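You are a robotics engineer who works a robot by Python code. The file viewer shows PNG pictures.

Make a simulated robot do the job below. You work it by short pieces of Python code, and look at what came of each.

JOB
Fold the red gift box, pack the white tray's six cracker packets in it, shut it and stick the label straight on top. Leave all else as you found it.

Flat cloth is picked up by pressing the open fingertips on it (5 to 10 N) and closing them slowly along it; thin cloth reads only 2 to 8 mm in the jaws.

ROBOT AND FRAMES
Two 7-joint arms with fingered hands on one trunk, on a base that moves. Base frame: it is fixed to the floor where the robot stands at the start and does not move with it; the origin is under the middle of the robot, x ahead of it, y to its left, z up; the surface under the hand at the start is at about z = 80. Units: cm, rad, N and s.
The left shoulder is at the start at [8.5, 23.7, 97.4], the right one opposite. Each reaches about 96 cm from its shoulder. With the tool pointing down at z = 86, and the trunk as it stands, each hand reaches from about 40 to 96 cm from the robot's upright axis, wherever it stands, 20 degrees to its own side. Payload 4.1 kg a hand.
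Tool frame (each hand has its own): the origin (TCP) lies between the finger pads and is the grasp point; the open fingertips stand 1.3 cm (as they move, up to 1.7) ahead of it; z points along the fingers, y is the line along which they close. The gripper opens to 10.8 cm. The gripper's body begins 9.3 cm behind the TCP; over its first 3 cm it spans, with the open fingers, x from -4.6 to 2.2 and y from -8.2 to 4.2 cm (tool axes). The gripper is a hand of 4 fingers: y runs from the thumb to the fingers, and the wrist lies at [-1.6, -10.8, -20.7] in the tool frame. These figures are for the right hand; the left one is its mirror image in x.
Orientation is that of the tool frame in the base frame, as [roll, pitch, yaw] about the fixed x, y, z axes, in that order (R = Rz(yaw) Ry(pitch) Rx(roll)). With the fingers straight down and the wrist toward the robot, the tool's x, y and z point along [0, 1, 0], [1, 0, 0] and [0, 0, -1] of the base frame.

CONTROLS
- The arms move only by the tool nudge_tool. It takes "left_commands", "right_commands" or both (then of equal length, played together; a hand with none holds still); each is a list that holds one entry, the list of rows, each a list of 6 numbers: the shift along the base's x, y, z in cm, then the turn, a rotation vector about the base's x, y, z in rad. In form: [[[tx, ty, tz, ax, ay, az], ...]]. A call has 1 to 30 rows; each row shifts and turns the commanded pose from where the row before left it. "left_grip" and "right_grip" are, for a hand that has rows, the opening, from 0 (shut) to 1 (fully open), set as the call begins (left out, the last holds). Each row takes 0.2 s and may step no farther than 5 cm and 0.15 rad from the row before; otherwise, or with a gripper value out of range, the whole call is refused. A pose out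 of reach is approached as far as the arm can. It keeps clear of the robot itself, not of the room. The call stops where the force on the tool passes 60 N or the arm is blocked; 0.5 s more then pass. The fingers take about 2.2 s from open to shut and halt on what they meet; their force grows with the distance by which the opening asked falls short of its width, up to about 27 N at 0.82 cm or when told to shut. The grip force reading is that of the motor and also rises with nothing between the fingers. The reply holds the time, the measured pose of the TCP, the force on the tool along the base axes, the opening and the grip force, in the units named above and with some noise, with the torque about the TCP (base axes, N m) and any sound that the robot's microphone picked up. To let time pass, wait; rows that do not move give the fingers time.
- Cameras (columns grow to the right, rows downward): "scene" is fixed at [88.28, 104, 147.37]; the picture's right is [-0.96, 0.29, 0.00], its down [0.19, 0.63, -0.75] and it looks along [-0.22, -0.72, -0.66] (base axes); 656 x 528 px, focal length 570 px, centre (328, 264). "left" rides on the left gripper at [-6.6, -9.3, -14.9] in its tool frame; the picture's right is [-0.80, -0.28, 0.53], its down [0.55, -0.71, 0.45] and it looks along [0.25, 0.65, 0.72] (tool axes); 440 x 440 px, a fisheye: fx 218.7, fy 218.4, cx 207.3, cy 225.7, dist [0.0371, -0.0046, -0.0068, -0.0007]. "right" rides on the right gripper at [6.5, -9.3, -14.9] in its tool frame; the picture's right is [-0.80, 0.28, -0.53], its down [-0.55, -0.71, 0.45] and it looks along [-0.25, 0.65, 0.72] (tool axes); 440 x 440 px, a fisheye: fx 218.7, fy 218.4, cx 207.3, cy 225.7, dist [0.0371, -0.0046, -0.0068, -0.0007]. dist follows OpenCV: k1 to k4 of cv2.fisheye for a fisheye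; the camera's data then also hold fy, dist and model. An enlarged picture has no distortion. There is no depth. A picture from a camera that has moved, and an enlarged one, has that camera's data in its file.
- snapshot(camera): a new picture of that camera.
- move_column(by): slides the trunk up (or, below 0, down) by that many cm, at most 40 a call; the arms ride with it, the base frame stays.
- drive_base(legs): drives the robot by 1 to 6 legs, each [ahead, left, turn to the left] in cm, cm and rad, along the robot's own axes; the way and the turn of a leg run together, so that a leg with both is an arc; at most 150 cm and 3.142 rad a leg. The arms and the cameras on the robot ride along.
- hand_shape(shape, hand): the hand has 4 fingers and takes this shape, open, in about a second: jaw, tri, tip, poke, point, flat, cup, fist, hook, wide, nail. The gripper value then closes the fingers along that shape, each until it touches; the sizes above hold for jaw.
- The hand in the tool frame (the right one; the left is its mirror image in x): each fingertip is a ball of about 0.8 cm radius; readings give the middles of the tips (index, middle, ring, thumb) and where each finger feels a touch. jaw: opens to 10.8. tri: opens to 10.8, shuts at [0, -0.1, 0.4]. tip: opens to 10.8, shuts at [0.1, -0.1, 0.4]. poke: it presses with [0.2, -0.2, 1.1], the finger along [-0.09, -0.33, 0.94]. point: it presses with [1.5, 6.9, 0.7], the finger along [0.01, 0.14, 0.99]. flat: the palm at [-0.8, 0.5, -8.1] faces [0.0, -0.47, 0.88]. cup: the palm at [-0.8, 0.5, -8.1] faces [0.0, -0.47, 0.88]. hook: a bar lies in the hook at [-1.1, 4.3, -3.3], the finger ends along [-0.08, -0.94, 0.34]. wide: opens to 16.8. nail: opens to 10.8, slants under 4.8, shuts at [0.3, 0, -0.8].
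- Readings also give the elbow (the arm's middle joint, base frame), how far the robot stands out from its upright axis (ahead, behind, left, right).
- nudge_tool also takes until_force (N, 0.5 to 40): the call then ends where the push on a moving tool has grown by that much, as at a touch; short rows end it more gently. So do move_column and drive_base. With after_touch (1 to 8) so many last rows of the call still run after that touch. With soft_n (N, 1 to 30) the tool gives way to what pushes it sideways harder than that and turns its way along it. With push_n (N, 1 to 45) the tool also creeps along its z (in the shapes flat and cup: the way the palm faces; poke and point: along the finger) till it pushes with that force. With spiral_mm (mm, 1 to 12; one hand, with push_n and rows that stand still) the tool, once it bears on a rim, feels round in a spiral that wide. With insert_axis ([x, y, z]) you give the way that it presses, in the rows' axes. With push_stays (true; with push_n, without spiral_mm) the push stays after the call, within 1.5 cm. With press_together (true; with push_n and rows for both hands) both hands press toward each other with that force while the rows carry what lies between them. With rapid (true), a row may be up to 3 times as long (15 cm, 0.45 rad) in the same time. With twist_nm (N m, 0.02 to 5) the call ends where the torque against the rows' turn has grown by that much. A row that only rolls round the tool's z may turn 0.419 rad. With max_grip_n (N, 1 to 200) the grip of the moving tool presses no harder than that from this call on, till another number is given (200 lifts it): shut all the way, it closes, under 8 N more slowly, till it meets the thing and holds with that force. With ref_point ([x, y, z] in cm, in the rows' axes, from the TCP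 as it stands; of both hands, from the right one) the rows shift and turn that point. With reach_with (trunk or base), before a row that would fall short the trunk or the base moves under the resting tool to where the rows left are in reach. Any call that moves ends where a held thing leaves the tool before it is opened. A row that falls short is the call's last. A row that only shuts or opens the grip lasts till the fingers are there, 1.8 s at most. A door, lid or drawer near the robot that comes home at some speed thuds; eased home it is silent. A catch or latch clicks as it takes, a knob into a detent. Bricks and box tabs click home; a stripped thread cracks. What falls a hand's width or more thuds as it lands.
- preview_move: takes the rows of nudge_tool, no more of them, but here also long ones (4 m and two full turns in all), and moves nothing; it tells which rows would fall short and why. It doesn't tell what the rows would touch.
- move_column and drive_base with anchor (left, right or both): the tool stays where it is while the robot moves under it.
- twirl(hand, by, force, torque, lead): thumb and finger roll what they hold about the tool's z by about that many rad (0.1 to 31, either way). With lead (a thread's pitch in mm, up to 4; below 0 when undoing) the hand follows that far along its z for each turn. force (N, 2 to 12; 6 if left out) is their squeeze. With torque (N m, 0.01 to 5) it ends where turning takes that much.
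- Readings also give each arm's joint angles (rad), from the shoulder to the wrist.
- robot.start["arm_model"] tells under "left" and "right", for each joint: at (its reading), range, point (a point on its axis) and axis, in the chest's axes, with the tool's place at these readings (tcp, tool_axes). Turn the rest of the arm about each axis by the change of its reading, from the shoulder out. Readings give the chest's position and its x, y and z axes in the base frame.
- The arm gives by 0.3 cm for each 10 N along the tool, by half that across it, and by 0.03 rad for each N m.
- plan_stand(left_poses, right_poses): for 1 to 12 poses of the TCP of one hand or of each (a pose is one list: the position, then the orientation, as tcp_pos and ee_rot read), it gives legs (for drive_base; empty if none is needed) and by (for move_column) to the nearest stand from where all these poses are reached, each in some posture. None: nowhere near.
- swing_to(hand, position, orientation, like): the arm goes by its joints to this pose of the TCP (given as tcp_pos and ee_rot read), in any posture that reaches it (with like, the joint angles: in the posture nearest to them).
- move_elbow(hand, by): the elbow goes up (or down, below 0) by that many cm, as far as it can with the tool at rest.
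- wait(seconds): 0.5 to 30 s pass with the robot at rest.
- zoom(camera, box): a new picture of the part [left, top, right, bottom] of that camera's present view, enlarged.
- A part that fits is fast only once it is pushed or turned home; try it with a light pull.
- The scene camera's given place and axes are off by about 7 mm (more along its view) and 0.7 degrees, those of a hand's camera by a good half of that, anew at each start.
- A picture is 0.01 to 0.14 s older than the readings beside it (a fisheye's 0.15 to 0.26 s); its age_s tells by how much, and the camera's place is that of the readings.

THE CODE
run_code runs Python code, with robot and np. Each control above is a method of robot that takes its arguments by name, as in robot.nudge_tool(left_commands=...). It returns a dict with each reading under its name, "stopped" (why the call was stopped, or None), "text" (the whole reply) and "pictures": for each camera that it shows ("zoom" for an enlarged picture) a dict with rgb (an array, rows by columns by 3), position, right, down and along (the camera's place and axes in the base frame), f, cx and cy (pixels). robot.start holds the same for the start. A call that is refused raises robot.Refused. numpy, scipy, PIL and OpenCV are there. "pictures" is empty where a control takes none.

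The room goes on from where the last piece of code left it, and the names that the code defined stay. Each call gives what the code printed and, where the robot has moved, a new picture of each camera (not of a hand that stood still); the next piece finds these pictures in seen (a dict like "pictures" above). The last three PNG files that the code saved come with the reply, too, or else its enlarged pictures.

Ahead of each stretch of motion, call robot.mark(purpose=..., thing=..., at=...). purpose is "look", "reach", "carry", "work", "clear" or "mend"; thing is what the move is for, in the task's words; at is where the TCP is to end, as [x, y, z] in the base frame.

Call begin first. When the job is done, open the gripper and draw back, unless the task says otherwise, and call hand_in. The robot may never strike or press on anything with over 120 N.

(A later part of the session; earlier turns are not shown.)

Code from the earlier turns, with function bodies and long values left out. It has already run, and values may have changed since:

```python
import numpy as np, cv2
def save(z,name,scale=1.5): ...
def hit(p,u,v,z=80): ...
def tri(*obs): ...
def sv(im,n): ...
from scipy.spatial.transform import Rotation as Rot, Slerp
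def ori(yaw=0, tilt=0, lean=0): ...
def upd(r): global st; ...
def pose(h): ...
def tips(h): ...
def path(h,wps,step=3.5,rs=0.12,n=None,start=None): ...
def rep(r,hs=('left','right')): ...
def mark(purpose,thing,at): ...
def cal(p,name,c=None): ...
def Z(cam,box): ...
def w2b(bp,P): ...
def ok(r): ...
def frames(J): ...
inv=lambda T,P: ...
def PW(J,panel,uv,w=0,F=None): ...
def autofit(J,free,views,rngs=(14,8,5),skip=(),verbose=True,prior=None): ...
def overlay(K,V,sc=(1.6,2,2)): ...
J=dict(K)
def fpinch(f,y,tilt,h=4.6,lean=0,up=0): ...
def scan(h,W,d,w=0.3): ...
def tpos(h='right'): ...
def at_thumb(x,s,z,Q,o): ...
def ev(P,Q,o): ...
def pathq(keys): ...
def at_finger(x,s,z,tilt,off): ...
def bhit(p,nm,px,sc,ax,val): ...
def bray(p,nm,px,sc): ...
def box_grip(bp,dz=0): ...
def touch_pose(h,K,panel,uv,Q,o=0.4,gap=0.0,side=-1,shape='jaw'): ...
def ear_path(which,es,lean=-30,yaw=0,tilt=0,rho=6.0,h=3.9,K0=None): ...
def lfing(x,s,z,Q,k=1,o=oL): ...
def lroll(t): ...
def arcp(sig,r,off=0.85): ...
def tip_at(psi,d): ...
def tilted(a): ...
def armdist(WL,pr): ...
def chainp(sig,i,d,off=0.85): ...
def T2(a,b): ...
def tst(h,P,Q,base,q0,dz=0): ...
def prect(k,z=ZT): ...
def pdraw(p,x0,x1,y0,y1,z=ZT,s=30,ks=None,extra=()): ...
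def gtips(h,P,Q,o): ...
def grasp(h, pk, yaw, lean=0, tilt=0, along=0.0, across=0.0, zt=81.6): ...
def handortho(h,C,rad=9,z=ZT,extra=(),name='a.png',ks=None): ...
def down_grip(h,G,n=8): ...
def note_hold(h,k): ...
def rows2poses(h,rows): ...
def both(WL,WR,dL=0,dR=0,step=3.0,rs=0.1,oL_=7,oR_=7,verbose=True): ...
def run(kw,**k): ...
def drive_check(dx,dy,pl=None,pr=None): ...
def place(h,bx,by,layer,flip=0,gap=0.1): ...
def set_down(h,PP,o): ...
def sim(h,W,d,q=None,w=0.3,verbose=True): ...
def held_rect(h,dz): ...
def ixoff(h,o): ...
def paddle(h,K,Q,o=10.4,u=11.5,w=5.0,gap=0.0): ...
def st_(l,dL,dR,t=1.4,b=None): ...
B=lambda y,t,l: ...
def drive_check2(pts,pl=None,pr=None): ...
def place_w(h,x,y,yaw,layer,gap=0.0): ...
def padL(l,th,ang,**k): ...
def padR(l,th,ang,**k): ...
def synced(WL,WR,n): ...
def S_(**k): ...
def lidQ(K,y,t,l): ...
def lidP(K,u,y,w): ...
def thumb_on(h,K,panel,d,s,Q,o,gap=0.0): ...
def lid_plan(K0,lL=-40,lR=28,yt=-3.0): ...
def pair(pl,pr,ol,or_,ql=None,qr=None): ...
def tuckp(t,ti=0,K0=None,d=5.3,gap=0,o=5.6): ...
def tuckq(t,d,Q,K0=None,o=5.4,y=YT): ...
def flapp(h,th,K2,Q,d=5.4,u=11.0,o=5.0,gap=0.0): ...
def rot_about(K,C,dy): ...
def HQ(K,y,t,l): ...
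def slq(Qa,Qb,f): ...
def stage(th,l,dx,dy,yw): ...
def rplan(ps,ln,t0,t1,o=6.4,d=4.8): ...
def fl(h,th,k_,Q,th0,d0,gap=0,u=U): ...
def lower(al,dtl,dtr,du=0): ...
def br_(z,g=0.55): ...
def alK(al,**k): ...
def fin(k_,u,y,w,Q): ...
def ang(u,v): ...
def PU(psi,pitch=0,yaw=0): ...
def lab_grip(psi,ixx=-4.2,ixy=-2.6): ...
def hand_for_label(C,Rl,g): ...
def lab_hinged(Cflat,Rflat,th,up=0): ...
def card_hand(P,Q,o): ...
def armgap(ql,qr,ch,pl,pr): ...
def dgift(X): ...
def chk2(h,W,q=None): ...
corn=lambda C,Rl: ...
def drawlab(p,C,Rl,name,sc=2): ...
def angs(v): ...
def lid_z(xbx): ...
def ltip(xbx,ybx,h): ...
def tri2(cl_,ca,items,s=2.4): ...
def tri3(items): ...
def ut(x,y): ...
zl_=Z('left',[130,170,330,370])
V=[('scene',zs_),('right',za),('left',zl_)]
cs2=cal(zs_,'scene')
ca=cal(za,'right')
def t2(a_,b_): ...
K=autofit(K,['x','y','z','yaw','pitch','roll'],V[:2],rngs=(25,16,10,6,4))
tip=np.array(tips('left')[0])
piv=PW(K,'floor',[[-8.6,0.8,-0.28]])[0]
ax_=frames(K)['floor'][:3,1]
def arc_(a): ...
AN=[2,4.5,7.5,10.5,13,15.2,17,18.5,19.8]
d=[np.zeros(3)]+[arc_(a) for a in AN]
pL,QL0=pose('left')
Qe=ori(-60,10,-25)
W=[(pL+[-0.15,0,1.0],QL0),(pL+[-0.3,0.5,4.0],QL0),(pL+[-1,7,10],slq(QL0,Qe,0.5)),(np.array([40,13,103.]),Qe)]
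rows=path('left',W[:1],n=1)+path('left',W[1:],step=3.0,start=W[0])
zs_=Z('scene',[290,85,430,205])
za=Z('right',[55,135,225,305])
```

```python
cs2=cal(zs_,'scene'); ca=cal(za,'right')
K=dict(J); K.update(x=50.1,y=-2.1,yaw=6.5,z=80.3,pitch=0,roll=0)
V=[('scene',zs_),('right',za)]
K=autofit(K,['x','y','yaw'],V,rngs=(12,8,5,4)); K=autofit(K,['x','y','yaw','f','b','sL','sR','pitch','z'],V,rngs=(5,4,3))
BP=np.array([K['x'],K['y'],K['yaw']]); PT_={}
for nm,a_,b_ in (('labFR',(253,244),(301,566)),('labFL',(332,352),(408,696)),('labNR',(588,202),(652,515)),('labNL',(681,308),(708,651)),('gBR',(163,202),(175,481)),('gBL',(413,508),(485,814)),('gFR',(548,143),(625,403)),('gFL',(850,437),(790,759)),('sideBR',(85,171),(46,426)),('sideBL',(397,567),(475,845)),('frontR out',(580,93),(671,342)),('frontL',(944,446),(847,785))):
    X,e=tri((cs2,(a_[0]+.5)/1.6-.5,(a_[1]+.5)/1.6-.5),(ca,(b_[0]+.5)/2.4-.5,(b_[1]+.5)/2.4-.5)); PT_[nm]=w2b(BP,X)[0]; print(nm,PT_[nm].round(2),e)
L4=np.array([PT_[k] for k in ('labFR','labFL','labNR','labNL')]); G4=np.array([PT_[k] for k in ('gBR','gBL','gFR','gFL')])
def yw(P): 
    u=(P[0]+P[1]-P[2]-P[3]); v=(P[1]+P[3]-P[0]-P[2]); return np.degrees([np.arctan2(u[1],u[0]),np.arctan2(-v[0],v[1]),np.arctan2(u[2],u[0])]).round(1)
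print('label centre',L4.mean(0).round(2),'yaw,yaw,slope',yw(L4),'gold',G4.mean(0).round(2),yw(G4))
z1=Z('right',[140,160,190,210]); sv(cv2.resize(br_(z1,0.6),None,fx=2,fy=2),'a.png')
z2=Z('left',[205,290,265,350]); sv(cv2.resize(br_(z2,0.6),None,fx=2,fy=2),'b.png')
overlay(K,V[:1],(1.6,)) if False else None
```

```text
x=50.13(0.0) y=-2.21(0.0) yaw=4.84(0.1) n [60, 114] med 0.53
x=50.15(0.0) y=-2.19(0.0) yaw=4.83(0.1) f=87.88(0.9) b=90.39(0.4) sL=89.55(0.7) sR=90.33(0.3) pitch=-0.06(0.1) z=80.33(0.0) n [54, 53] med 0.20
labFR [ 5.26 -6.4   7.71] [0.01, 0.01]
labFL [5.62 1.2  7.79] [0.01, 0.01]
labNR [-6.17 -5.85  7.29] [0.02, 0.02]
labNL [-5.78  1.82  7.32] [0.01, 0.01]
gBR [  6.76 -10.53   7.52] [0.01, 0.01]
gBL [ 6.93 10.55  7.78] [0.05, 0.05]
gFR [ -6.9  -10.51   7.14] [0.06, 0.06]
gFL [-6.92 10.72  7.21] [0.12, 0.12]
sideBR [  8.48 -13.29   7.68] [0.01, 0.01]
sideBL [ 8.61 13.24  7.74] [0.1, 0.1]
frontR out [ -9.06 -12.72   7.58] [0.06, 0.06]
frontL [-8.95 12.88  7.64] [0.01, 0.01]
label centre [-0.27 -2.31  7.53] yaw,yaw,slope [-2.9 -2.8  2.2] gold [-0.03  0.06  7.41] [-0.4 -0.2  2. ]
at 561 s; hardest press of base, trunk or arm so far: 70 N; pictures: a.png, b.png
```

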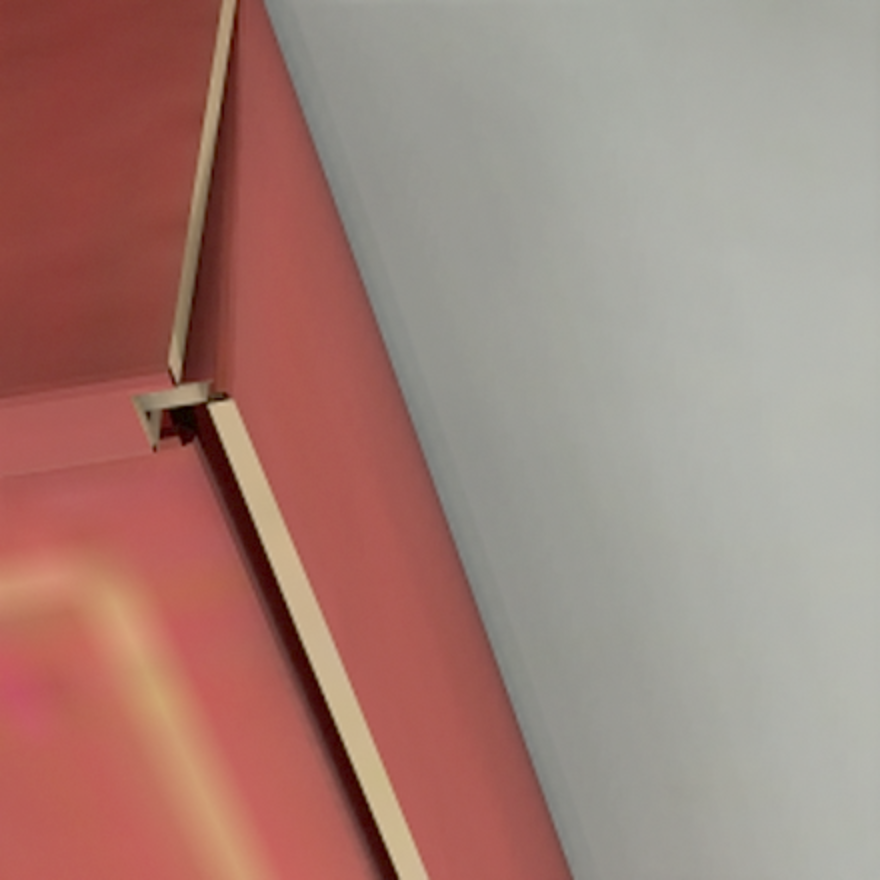

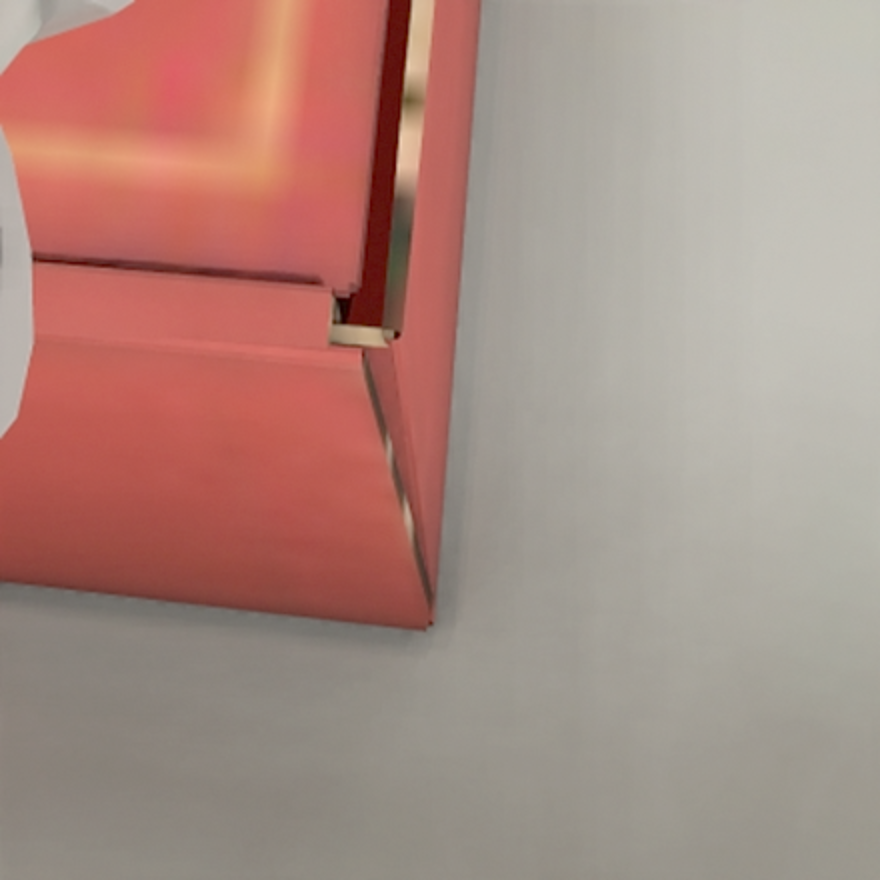

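```python
mark('clear','red gift box',pose('left')[0])
r=upd(robot.hand_shape(shape='jaw',hand='left')); r=upd(robot.hand_shape(shape='jaw',hand='right')); rep(r)
p=robot.snapshot(camera='scene')['pictures']['scene']; p0=robot.start['pictures']['scene']
sv(np.hstack([p0['rgb'],p['rgb']]),'a.png')
zs2_=Z('scene',[290,85,430,205]); d=np.abs(zs2_['rgb'].astype(int)-zs_['rgb'].astype(int)).mean(); print('change on the box',d)
save(zs2_,'b.png',1.6)
```

```text
t 562.7 stopped: None
  left p [40.07, 12.85, 102.95] rot [2.949, 0.427, 0.443] F [-0.2, -0.2, -1.2] T [0.01, -0.01, -0.02] open 10.61 ff 0.0
  right p [35.86, -18.09, 103.88] rot [-1.752, 0.337, -0.667] F [0.3, -0.5, -0.1] T [0.01, -0.01, 0.0] open 10.49 ff 0.0
  | hardest press of base, trunk or arm so far: 70 N
  | stops so far: 1
change on the box 2.245594281226903
at 563 s; hardest press of base, trunk or arm so far: 70 N; pictures: scene, right, left, a.png, b.png
```

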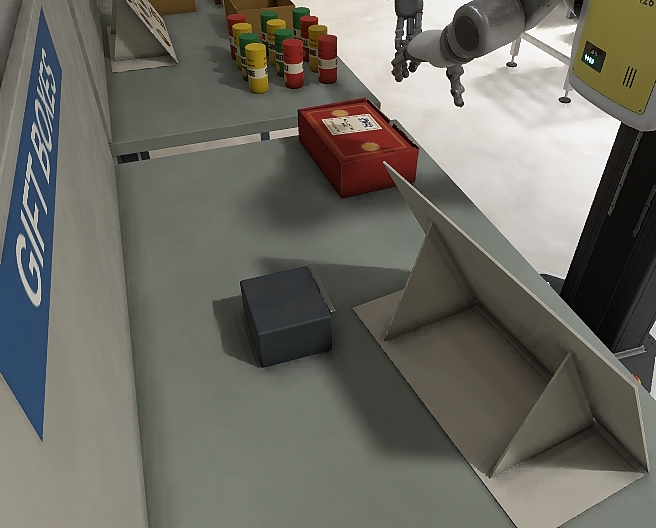

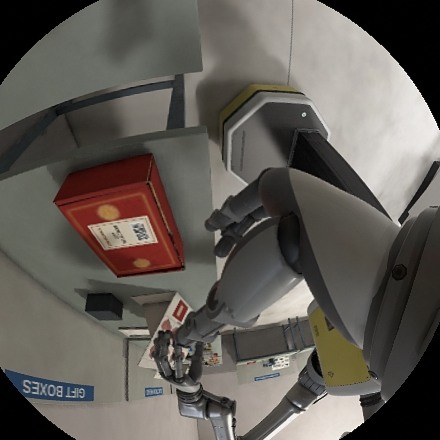

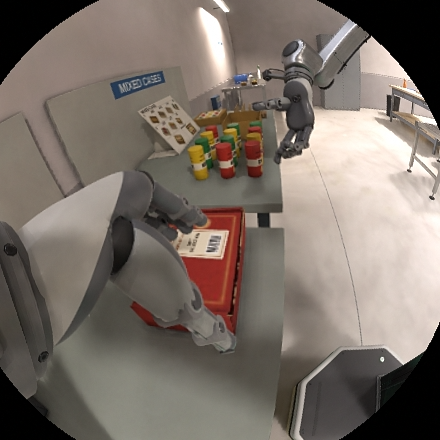

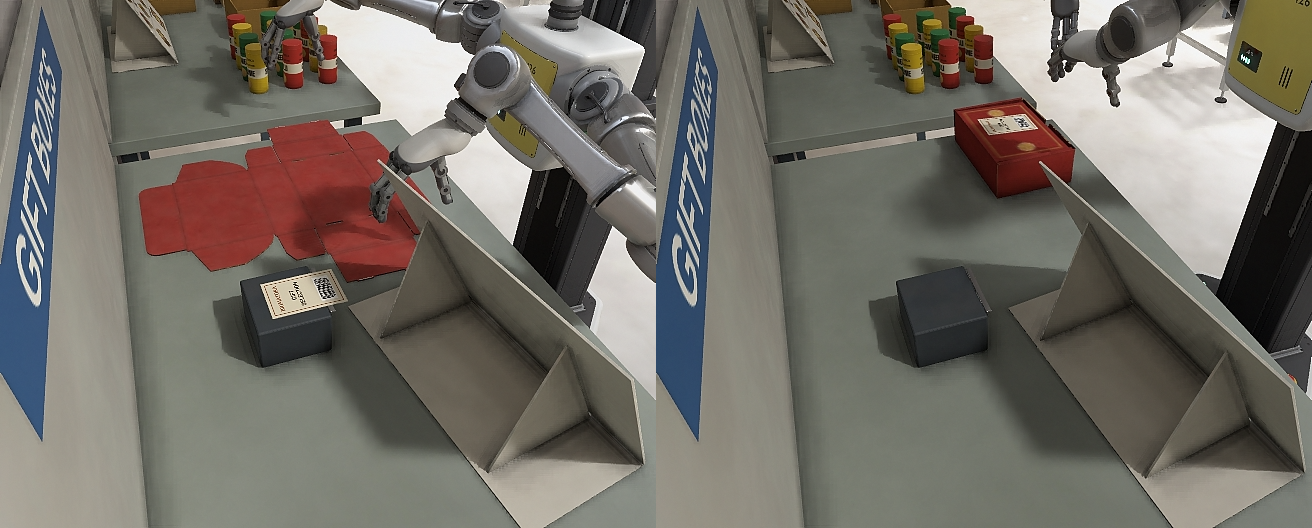

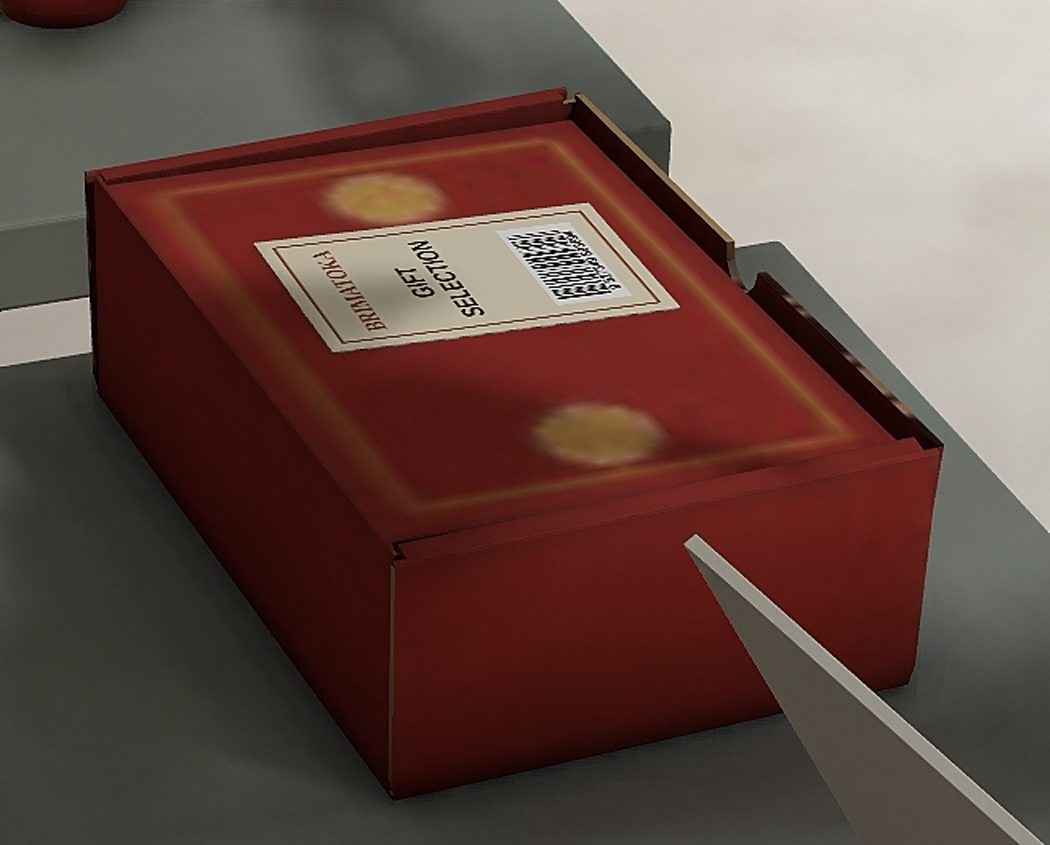

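Request:
hand_in()

```text
Handed in.
```

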